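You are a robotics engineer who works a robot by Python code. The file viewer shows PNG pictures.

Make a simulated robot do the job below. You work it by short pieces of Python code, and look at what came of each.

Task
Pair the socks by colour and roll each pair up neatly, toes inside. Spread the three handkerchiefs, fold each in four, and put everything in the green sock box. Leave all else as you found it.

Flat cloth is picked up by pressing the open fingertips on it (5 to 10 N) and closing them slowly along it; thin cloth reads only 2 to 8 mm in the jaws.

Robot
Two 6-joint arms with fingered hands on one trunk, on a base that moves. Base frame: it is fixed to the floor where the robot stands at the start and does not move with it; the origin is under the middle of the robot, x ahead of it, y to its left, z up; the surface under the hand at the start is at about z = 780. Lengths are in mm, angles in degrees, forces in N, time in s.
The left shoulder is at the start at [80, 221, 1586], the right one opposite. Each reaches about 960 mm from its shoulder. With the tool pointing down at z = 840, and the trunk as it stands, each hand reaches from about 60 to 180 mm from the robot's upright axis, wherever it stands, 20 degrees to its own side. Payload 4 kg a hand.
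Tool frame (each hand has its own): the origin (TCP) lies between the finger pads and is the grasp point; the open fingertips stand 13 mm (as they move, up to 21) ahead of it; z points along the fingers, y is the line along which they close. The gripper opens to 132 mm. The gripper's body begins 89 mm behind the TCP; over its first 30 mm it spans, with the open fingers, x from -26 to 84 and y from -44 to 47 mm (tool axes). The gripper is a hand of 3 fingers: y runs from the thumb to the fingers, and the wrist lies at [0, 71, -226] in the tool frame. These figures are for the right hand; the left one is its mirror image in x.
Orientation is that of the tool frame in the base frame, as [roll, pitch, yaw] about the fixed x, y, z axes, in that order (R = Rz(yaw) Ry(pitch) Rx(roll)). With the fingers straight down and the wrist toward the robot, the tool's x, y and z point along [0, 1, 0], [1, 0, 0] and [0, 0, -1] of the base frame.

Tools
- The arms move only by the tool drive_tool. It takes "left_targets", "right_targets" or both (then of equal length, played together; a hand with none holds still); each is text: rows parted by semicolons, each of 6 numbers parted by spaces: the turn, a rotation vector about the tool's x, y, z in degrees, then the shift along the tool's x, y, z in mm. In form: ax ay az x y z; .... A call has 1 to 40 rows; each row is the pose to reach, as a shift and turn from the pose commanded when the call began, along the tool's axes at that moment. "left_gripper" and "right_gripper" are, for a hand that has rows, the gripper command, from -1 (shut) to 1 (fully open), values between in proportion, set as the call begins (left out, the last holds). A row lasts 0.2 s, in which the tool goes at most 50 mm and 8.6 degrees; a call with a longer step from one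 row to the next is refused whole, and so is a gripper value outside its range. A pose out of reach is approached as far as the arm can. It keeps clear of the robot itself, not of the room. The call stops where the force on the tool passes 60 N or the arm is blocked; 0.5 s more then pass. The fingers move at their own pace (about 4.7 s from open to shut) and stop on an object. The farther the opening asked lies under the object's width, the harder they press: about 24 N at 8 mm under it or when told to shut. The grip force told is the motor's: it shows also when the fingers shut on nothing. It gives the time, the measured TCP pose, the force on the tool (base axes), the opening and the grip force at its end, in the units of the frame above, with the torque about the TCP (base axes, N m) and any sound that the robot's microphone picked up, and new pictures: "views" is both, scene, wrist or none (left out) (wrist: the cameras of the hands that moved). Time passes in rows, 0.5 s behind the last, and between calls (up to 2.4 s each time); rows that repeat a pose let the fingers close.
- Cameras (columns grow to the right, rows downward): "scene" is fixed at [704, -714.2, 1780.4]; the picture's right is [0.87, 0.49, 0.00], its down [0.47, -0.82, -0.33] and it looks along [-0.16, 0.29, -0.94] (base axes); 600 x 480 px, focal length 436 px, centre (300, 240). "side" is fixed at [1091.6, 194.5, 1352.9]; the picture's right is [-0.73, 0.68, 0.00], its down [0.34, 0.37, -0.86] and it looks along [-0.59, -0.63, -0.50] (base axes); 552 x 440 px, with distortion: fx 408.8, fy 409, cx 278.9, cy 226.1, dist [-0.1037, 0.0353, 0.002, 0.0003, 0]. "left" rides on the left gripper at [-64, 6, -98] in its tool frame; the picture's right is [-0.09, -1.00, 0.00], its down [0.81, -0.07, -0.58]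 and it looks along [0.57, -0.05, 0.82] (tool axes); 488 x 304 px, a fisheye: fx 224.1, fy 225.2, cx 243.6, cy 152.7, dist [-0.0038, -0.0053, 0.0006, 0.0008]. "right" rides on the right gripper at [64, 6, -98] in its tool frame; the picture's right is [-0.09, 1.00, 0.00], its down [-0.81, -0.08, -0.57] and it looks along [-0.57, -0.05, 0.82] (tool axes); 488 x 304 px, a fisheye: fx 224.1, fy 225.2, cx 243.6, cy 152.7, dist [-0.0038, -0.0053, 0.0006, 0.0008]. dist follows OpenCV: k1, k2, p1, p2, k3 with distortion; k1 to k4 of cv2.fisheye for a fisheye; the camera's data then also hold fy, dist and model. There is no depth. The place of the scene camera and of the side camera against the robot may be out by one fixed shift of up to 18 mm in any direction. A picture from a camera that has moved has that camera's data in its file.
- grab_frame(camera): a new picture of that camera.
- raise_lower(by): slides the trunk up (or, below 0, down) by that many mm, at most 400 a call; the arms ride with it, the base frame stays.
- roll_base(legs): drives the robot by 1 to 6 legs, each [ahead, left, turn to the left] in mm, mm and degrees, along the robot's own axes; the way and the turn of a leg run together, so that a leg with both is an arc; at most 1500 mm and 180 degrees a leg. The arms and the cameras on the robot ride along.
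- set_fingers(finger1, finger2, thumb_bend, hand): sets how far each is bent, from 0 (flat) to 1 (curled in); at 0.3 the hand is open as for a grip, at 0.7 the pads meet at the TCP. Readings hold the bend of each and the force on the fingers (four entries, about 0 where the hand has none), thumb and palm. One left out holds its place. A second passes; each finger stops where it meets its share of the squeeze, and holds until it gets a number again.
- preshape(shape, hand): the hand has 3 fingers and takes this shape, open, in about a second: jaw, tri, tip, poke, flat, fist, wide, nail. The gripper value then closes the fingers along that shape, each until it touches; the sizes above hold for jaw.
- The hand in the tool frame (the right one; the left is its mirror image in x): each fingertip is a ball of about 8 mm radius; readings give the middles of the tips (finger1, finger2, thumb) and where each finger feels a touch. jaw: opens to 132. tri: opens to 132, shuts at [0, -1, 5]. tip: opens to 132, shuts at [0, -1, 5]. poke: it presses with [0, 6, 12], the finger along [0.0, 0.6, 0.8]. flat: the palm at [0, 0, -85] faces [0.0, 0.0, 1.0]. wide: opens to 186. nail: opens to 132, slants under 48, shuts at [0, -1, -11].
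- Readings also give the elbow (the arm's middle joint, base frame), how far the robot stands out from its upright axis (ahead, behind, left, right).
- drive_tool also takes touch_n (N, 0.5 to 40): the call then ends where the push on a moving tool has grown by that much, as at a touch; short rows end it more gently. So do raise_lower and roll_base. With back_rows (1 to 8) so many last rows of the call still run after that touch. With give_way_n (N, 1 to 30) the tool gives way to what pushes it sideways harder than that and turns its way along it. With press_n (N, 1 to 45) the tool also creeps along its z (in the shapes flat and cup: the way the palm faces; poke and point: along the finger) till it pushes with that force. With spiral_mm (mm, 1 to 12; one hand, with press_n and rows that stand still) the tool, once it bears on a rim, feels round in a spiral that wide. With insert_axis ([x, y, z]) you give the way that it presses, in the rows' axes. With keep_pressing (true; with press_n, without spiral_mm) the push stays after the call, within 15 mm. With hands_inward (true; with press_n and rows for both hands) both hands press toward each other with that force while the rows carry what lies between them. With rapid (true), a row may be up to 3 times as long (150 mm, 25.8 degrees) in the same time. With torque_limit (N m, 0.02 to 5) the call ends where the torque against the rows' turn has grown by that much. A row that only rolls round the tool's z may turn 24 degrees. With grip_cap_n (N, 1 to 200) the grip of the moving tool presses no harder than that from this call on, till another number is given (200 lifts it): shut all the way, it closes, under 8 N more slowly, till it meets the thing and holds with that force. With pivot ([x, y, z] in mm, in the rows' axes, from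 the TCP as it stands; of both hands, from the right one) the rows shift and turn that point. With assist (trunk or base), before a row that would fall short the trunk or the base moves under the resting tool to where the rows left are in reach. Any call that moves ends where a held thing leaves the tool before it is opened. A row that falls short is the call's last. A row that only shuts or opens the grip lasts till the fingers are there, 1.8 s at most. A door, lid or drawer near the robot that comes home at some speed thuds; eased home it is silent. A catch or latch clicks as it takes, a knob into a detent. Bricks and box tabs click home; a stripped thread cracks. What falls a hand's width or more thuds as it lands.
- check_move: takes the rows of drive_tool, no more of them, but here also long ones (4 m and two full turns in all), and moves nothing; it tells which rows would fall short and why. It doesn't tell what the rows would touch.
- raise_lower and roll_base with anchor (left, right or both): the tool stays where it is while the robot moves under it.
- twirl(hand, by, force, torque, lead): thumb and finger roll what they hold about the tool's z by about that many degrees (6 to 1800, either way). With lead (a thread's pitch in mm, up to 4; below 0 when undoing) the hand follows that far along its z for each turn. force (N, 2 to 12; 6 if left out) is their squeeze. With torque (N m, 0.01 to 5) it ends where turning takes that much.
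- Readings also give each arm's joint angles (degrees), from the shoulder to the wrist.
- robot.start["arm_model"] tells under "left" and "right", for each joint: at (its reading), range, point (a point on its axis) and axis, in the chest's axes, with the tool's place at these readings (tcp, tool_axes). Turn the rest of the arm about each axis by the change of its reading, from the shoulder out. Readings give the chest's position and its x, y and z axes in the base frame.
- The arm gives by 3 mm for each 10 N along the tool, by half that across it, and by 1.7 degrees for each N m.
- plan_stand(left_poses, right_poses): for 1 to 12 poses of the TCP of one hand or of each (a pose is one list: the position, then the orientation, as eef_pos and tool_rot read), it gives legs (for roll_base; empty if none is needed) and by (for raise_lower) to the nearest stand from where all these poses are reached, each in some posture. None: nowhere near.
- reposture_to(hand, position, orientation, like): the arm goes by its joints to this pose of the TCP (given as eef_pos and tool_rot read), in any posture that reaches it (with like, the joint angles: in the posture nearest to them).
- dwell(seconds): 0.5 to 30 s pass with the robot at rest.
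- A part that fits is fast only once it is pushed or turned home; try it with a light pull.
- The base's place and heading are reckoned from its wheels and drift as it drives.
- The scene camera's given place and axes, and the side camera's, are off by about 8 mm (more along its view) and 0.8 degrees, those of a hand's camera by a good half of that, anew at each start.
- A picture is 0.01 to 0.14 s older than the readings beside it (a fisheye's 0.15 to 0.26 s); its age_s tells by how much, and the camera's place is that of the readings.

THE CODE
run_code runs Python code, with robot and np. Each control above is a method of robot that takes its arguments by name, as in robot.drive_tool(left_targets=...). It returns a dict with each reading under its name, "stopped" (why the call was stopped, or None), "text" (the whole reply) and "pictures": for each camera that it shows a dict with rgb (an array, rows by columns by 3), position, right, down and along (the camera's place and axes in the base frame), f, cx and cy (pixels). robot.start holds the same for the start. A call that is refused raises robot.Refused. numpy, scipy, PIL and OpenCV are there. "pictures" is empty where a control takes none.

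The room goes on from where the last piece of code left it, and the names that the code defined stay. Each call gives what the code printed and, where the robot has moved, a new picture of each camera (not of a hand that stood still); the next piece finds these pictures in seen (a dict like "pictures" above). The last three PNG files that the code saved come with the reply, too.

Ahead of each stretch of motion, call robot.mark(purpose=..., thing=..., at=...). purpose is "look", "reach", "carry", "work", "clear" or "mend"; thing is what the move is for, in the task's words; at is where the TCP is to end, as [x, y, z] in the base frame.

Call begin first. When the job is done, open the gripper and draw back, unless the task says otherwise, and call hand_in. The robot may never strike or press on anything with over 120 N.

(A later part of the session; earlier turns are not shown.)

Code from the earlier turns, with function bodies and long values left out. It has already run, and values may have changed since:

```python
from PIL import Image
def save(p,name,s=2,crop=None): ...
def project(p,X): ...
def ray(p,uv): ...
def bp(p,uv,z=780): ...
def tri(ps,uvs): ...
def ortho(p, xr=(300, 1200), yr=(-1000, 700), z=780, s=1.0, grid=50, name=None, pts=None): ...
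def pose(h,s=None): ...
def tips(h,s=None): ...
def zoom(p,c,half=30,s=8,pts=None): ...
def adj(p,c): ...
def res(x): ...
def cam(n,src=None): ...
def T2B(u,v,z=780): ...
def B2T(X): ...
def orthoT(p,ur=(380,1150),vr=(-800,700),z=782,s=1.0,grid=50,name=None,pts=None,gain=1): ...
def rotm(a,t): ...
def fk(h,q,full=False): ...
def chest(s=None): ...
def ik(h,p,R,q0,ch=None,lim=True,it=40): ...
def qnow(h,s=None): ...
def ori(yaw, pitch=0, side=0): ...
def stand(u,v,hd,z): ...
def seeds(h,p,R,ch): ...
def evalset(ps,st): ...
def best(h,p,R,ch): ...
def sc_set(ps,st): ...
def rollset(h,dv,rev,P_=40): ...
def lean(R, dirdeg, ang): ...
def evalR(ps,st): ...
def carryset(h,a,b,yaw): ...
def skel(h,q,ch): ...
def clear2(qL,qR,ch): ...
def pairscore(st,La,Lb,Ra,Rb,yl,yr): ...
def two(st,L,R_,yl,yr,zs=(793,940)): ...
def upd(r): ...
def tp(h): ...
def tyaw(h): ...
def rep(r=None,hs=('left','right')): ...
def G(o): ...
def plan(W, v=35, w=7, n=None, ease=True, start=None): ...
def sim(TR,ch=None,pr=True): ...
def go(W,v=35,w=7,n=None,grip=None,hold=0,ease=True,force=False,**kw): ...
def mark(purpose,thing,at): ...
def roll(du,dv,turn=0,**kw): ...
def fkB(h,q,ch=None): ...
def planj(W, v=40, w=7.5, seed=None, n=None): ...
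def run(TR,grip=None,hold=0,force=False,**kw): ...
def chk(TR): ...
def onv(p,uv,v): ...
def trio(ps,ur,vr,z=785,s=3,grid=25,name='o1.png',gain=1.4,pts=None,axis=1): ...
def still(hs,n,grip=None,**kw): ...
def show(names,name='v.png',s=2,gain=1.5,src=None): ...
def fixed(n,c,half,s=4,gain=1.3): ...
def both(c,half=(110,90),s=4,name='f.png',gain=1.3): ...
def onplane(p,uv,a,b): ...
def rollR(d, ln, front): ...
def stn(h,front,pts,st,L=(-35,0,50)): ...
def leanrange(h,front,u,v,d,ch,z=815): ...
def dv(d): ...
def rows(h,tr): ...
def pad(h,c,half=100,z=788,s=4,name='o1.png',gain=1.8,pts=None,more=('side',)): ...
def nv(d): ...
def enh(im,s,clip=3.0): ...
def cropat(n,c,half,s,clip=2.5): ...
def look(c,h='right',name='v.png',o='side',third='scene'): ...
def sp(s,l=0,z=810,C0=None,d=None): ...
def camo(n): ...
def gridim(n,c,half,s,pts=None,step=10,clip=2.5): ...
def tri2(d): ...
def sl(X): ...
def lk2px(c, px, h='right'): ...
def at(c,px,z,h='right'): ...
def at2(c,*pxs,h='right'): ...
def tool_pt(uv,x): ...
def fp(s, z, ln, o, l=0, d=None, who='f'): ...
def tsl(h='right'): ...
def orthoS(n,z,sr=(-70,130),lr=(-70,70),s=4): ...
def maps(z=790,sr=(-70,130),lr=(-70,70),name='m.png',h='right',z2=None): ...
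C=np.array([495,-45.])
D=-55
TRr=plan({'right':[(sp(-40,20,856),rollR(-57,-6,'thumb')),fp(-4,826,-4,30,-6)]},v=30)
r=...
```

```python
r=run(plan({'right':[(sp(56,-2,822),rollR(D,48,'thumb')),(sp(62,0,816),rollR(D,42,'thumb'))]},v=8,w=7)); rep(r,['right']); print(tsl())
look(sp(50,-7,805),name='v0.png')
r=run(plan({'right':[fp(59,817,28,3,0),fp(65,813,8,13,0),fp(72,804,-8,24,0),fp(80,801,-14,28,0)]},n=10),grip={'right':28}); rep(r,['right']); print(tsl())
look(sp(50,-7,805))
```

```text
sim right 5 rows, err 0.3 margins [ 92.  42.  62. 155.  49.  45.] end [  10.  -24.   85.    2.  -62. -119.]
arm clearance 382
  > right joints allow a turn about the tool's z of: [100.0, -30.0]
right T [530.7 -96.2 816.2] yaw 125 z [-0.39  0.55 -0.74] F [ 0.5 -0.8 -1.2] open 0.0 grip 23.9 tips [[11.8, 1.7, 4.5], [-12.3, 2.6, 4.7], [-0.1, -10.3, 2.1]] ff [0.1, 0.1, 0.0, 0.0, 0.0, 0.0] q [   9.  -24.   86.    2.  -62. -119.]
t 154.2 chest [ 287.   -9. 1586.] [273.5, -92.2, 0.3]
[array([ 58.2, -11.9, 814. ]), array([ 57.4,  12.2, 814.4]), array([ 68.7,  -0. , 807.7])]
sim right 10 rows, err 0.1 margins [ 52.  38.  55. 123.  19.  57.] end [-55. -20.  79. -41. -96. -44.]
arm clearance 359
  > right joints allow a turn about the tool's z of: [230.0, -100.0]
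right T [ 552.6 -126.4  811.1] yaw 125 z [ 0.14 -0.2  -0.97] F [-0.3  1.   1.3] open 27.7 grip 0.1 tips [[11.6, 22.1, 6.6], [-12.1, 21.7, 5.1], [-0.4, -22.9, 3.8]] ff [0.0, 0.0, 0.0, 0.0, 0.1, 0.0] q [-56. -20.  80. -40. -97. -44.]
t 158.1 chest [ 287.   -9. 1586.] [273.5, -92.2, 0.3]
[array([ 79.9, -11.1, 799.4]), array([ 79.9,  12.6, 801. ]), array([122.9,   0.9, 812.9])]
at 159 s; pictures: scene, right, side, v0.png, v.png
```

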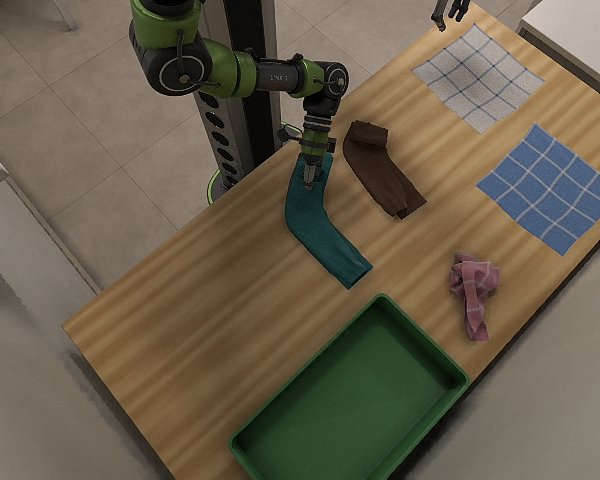

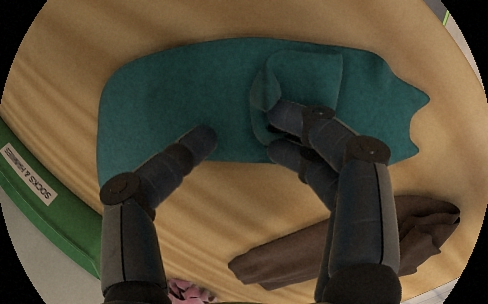

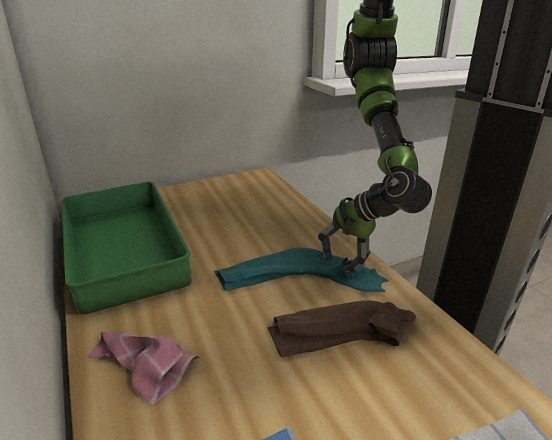

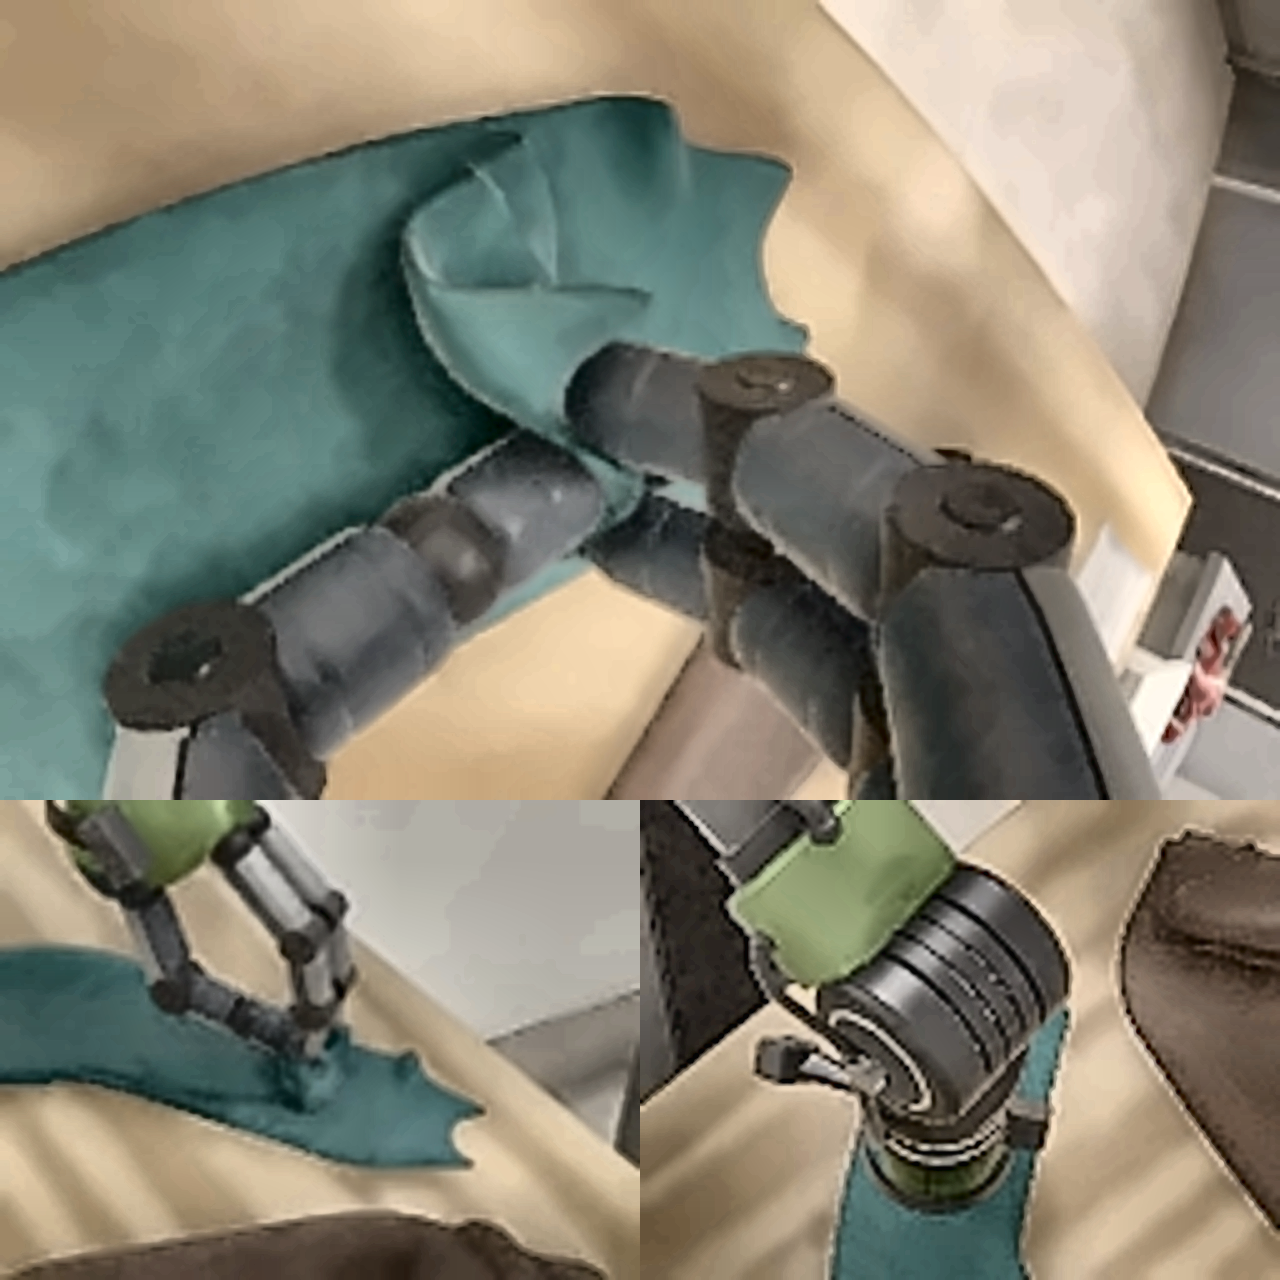

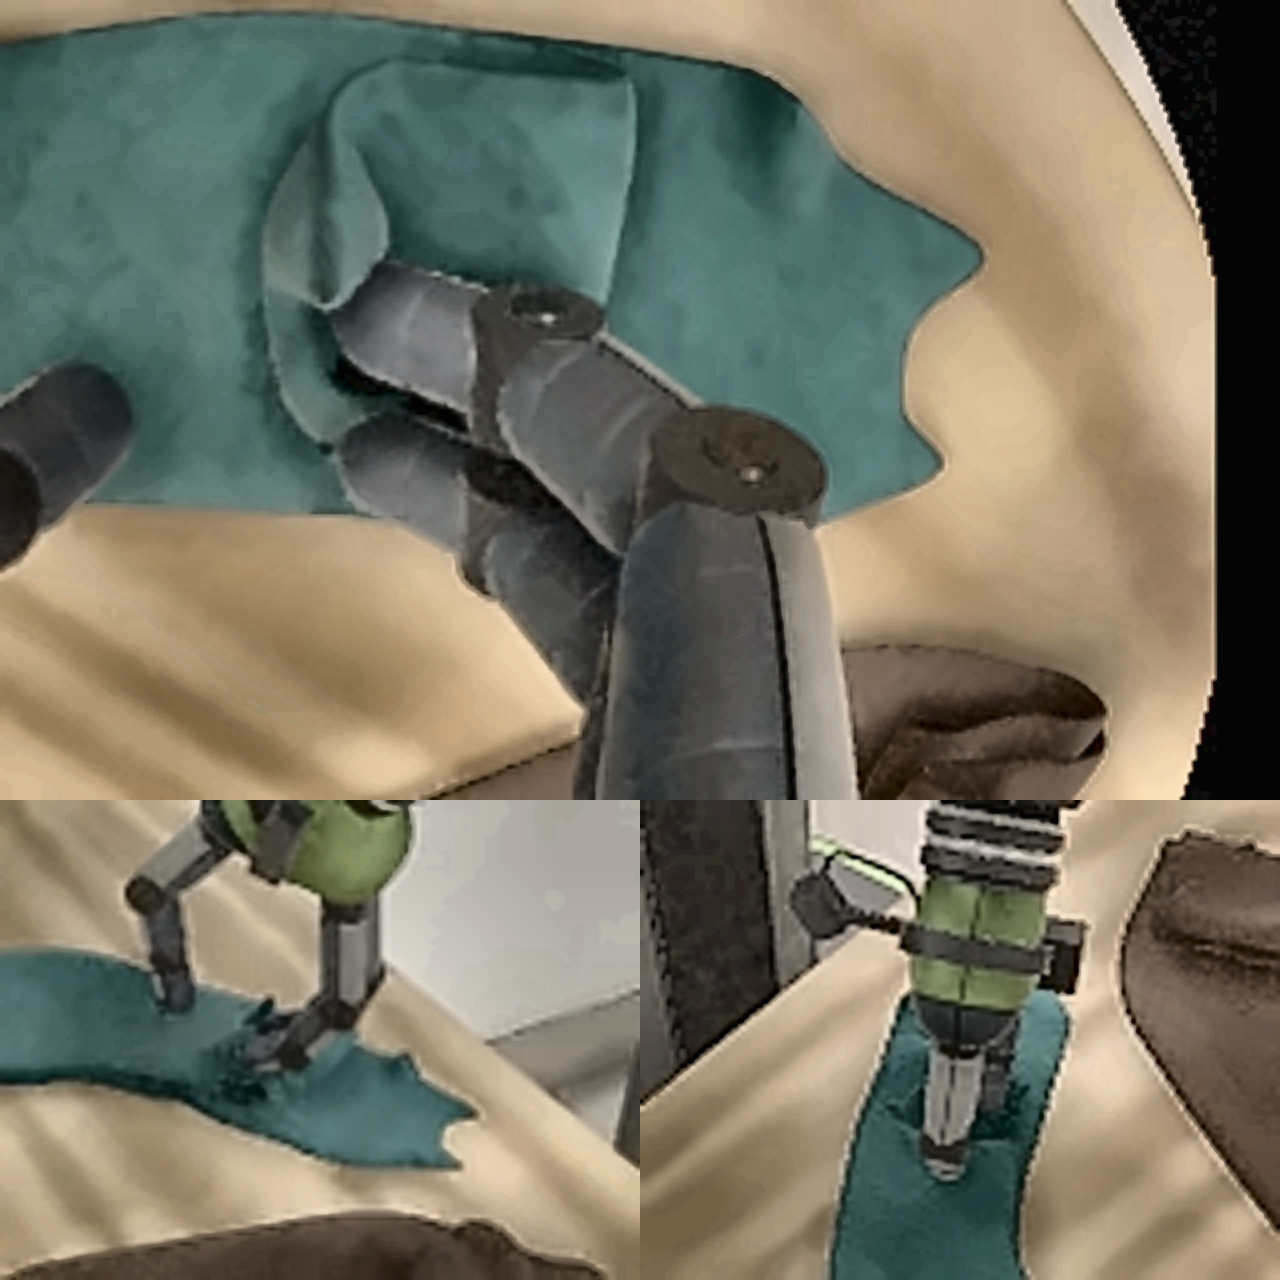

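```python
r=run(plan({'right':[fp(83,822,-10,28,0),fp(40,838,-4,28,-3),fp(-4,828,0,28,-5)]},v=25)); rep(r,['right']); print(tsl())
maps(784,sr=(-40,160),lr=(-70,70),z2=797)
look(sp(50,-7,795))
```

```text
sim right 7 rows, err 0.2 margins [ 44.  41.  54. 123.  18. 122.] end [-63. -22.  90. -28. -97. -42.]
arm clearance 309
  > right joints allow a turn about the tool's z of: [230.0, -100.0]
right T [500.7 -62.2 832.7] yaw 125 z [ 0.   -0.01 -1.  ] F [ 0.4 -0.2 -0.3] open 27.7 grip 0.1 tips [[11.6, 22.1, 6.6], [-11.8, 22.7, 5.1], [-0.4, -22.9, 3.8]] ff [0.1, 0.0, 0.1, 0.0, 0.1, 0.1] q [-64. -22.  90. -27. -98. -41.]
t 163.0 chest [ 287.   -8. 1586.] [273.5, -92.2, 0.3]
[array([ -4.6, -16.9, 826. ]), array([ -5.3,   6.5, 827.5]), array([ 40.3,  -4.8, 829. ])]
at 163 s; pictures: scene, right, side, m.png, v.png
```

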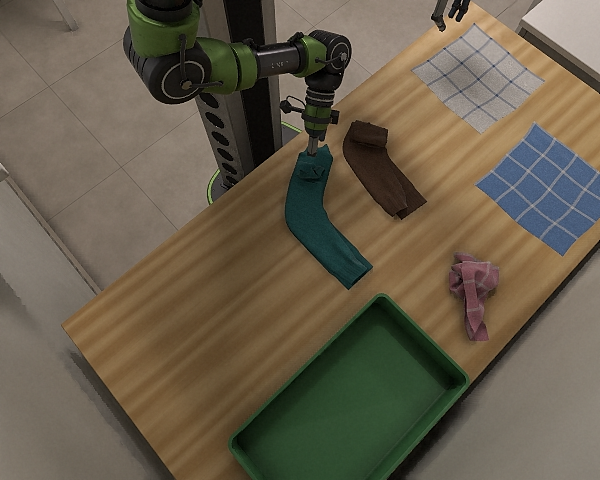

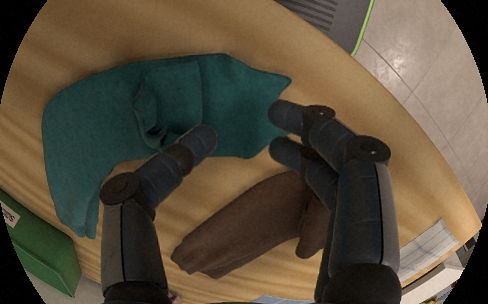

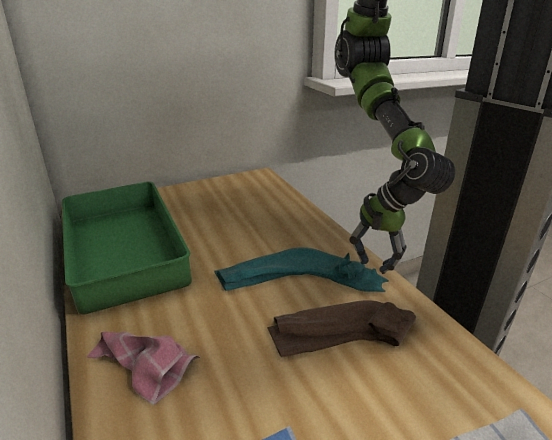

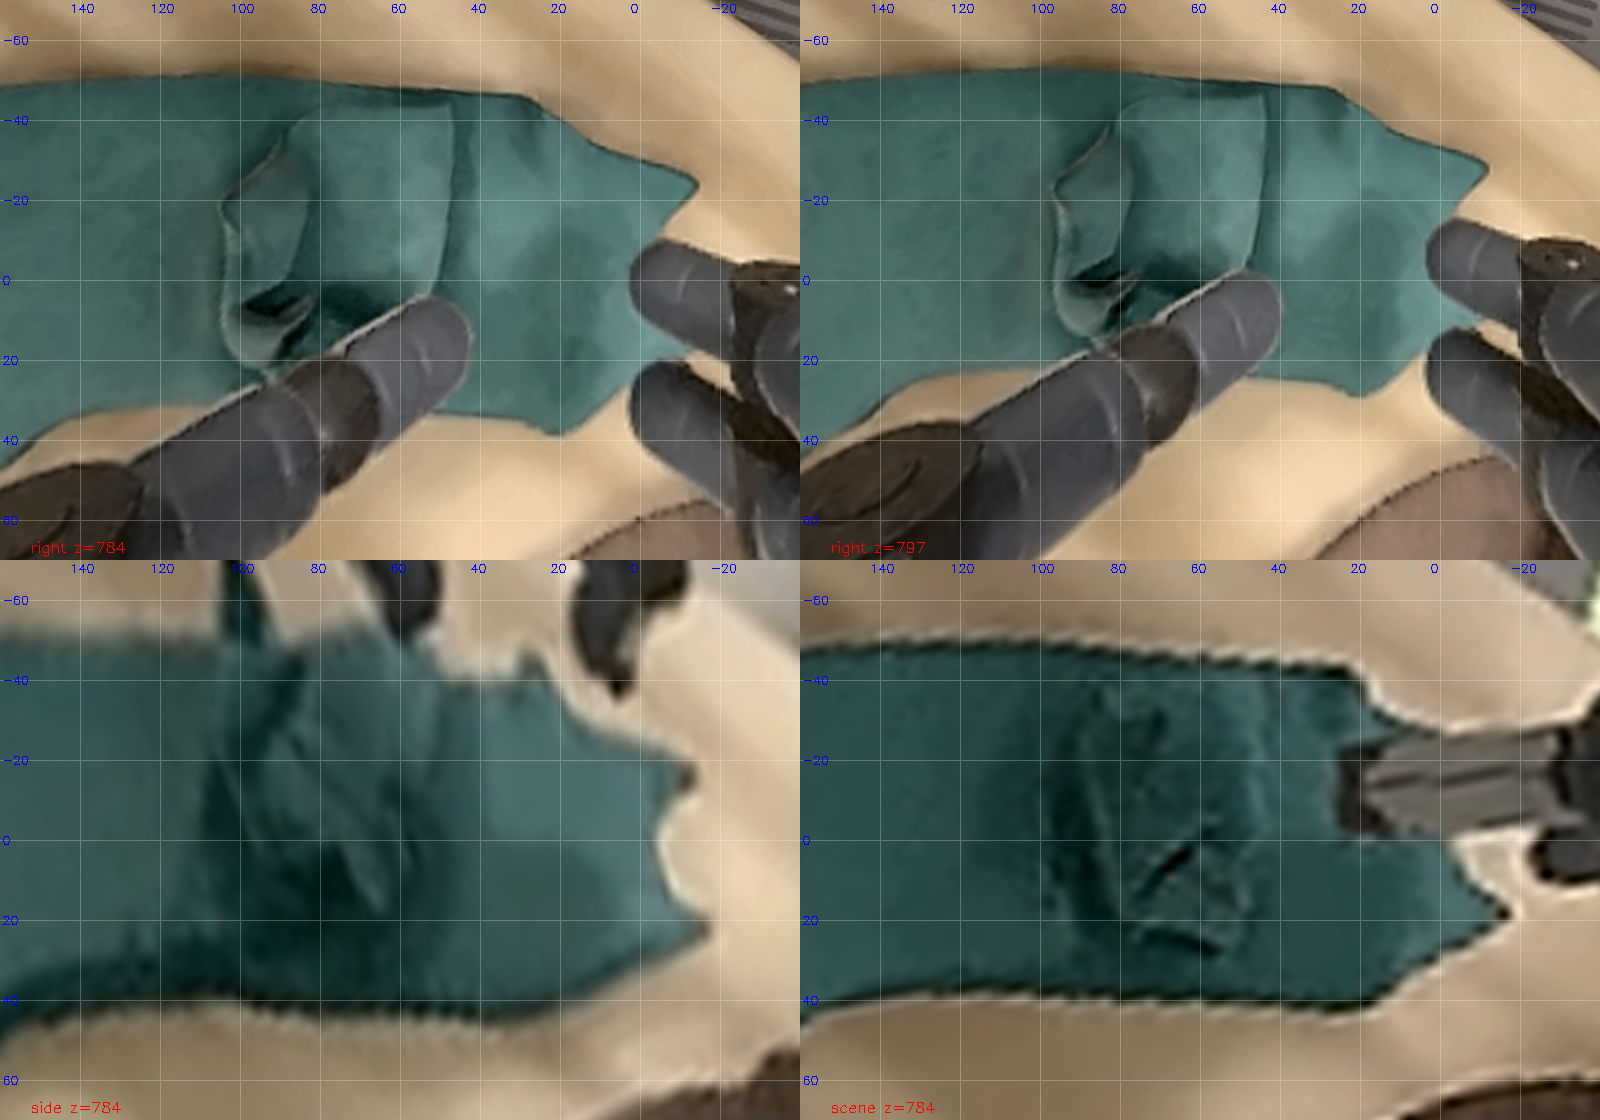

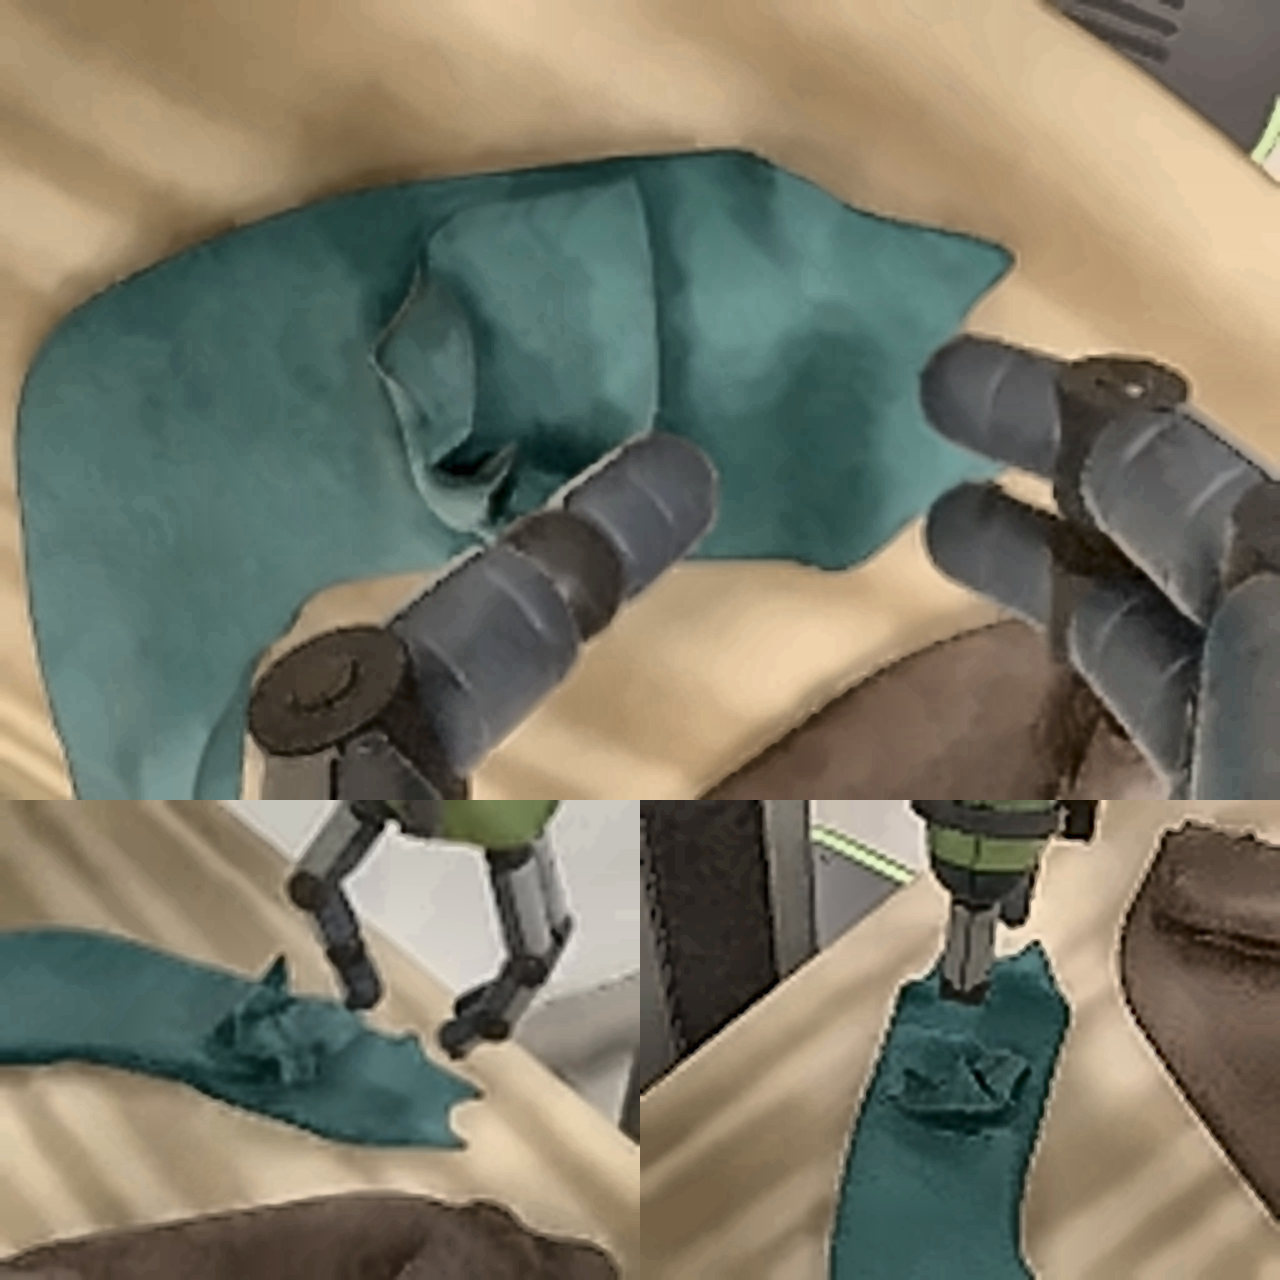

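```python
r=run(plan({'right':[fp(-3,808,0,27,-3),fp(-3,791,0,27,-3)]},v=14)); rep(r,['right'])
r=still(['right'],2,press_n=7); rep(r,['right']); print(tsl())
r=still(['right'],7,grip={'right':0},press_n=7); rep(r,['right']); print(tsl())
look(sp(20,-7,800),name='v0.png')
r=run(plan({'right':[(sp(18,-4,814),rollR(D,12,'thumb')),(sp(30,-5,828),rollR(D,30,'thumb')),(sp(56,-6,827),rollR(D,38,'thumb'))]},v=9,w=7)); rep(r,['right']); print(tsl())
look(sp(50,-7,805))
```

```text
sim right 5 rows, err 0.2 margins [ 44.  44.  59. 136.  18. 131.] end [-62. -19.  80. -28. -91. -39.]
arm clearance 311
  > right joints allow a turn about the tool's z of: [230.0, -100.0]
right T [503.7 -62.4 796.5] yaw 125 z [-0.    0.01 -1.  ] F [ 0.5 -0.2  0.8] open 27.7 grip 0.1 tips [[11.6, 22.1, 6.6], [-11.8, 22.7, 5.1], [-0.4, -22.9, 3.8]] ff [0.0, 0.1, 0.0, 0.0, 0.0, 0.0] q [-62. -19.  81. -27. -91. -39.]
t 164.3 chest [ 287.   -8. 1586.] [273.5, -92.2, 0.3]
  > right joints allow a turn about the tool's z of: [230.0, -100.0]
right T [503.1 -62.  795.4] yaw 125 z [ 0.    0.01 -1.  ] F [ 0.2 -0.4  8.7] open 28.7 grip 0.1 tips [[11.9, 21.8, 5.3], [-11.8, 22.7, 5.1], [-0.4, -22.9, 3.8]] ff [0.1, 0.1, 0.0, 0.0, 0.0, 0.0] q [-63. -19.  80. -27. -91. -39.]
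t 165.3 chest [ 287.   -8. 1586.] [273.6, -92.2, 0.3]
[array([ -3.2, -15. , 790.2]), array([ -4.1,   8.7, 790.5]), array([ 41.5,  -2.6, 791.5])]
  > right joints allow a turn about the tool's z of: [230.0, -100.0]
right T [503.1 -61.9 795.8] yaw 125 z [-0.    0.01 -1.  ] F [-0.2 -0.5  6.8] open 0.0 grip 24.4 tips [[11.5, 4.8, 5.5], [-12.1, 4.0, 5.2], [0.3, -8.3, 4.4]] ff [0.0, 0.0, 0.1, 0.0, 0.0, 0.0] q [-63. -19.  80. -27. -91. -39.]
t 168.6 chest [ 287.   -8. 1586.] [273.5, -92.2, 0.3]
[array([ 13.7, -14.6, 790.3]), array([ 14.5,   9. , 790.7]), array([ 26.8,  -3.3, 791.4])]
sim right 10 rows, err 0.2 margins [ 47.  36.  53. 137.  26.  61.] end [   3.  -27.   91.   -2.  -63. -111.]
arm clearance 334
  > right joints allow a turn about the tool's z of: [100.0, -40.0]
right T [522.  -95.1 825.2] yaw 125 z [-0.35  0.5  -0.79] F [-0.1 -0.3 -1.2] open 0.0 grip 24.1 tips [[11.5, 4.8, 5.5], [-12.1, 4.0, 5.2], [0.3, -8.3, 4.4]] ff [0.0, 0.0, 0.0, 0.0, 0.0, 0.0] q [   2.  -28.   91.   -3.  -62. -109.]
t 171.5 chest [ 287.   -9. 1586.] [273.5, -92.2, 0.3]
[array([ 49.3, -18. , 823.8]), array([ 50.3,   5.6, 823.5]), array([ 60.5,  -6.9, 816.7])]
at 171 s; pictures: scene, right, side, v0.png, v.png
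```

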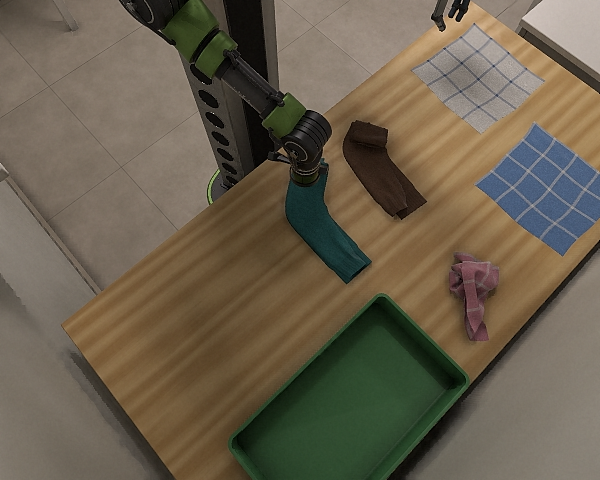

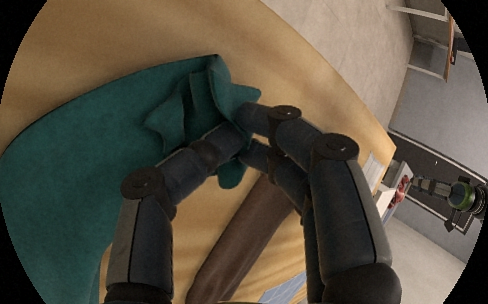

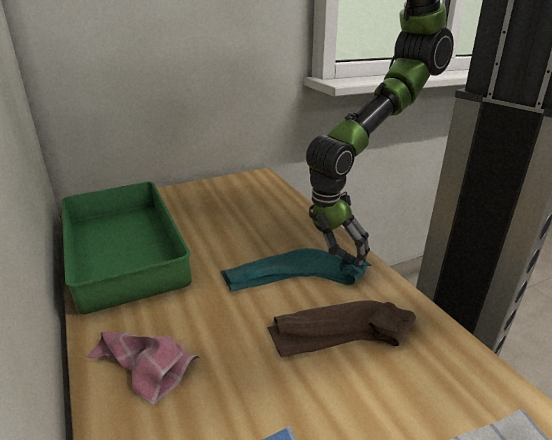

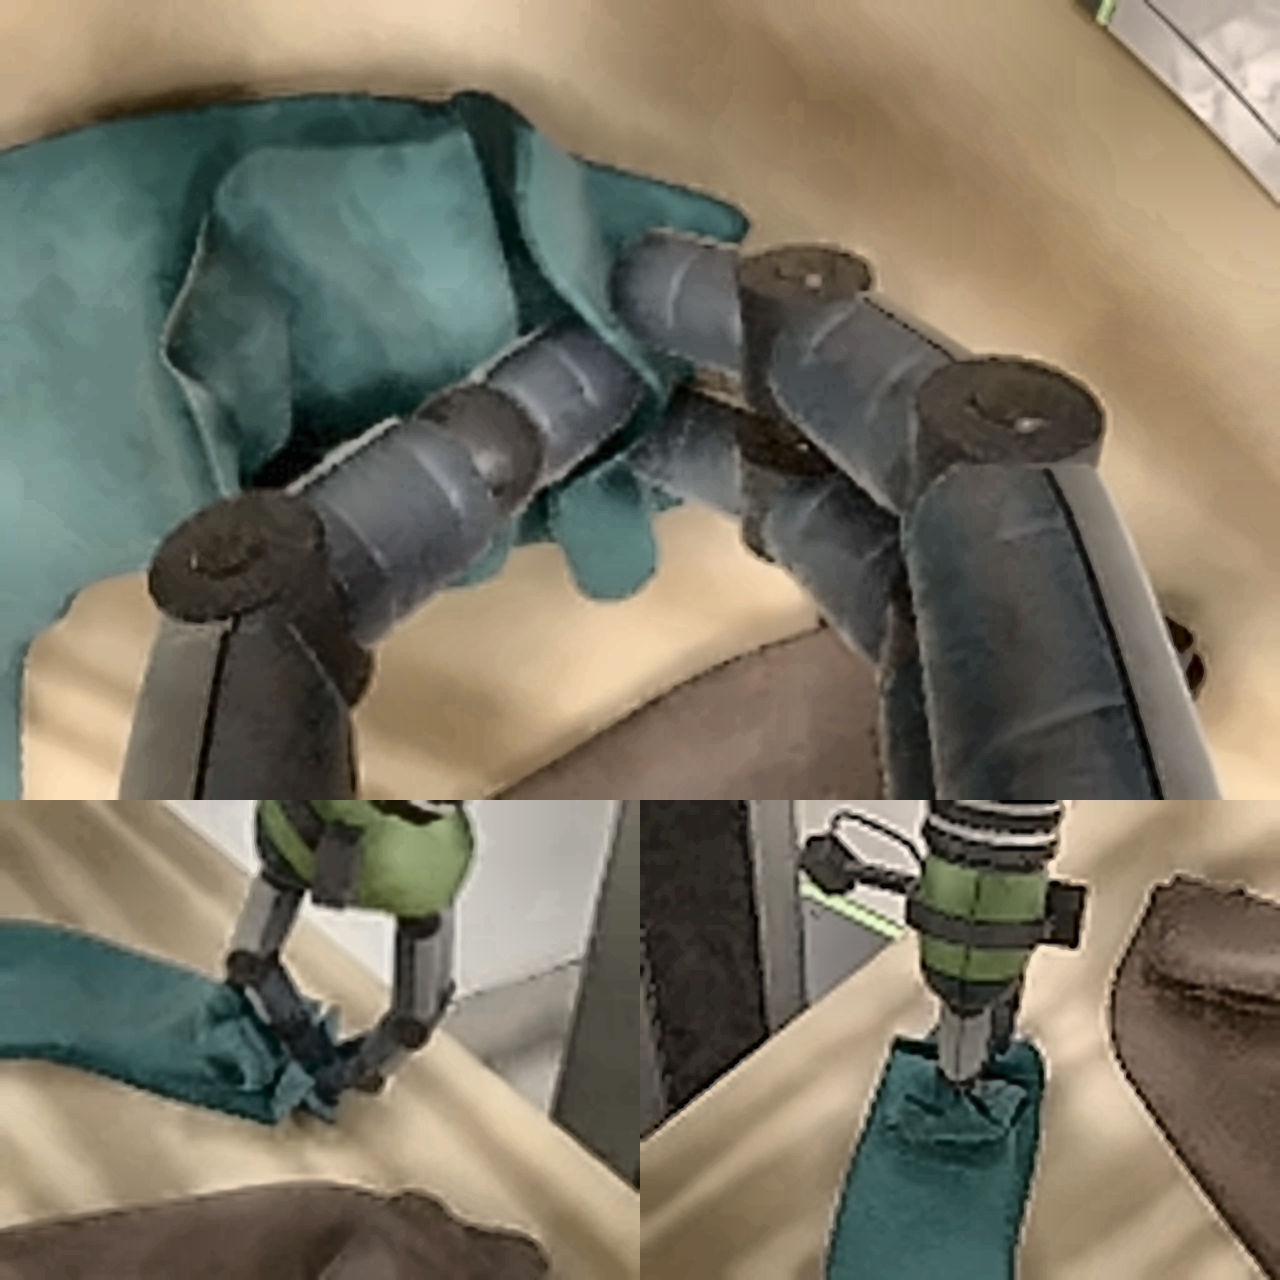

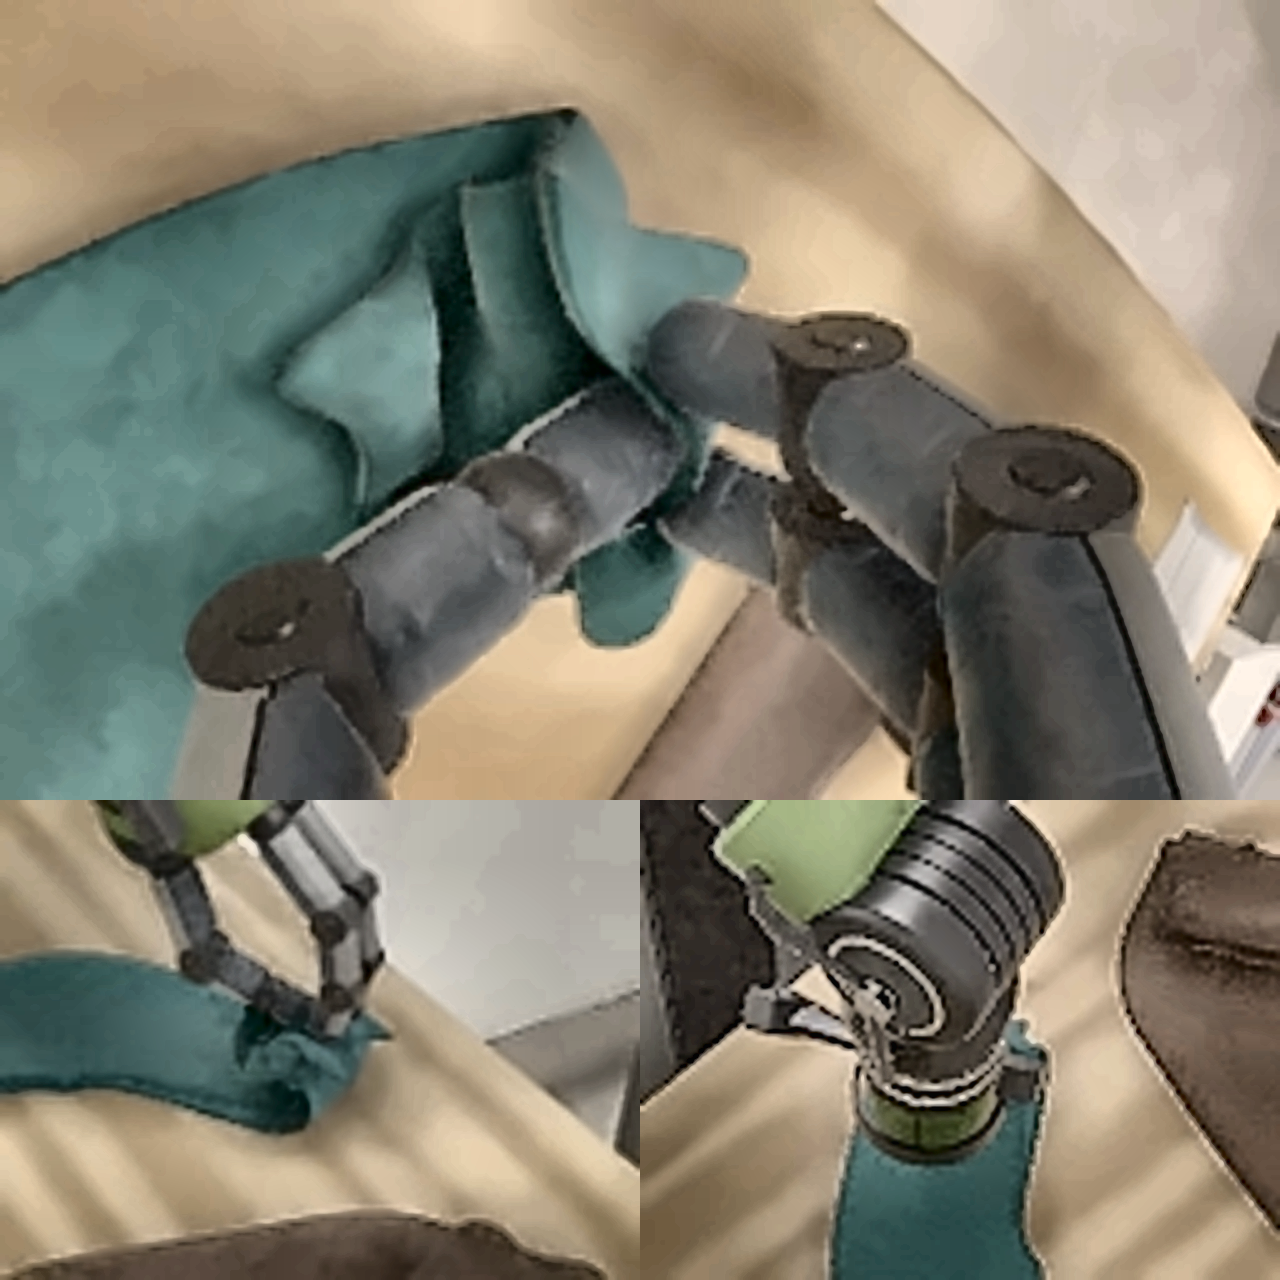

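```python
import inspect
print(tp('right'), tips('right'))
print(tsl())
print(C,D)
```

```text
[522.04531465 -95.09568577 825.2       ] [[ 459.54906081 -237.84843699  823.77868496]
 [ 482.24611011 -231.33309037  823.48849245]
 [ 473.60760977 -244.91240813  816.65706205]]
[array([ 49.3, -18. , 823.8]), array([ 50.3,   5.6, 823.5]), array([ 60.5,  -6.9, 816.7])]
[495. -45.] -55
at 171 s; pictures: none, as the robot has not moved
```

```python
look(sp(55,-6,805))
maps(z=790,sr=(-40,160),lr=(-80,70),name='m.png',z2=810)
p=cam('scene'); Image.fromarray(p['rgb']).resize((1200,960),Image.LANCZOS).save('s.png')
```

```text
at 171 s; pictures: v.png, m.png, s.png
```

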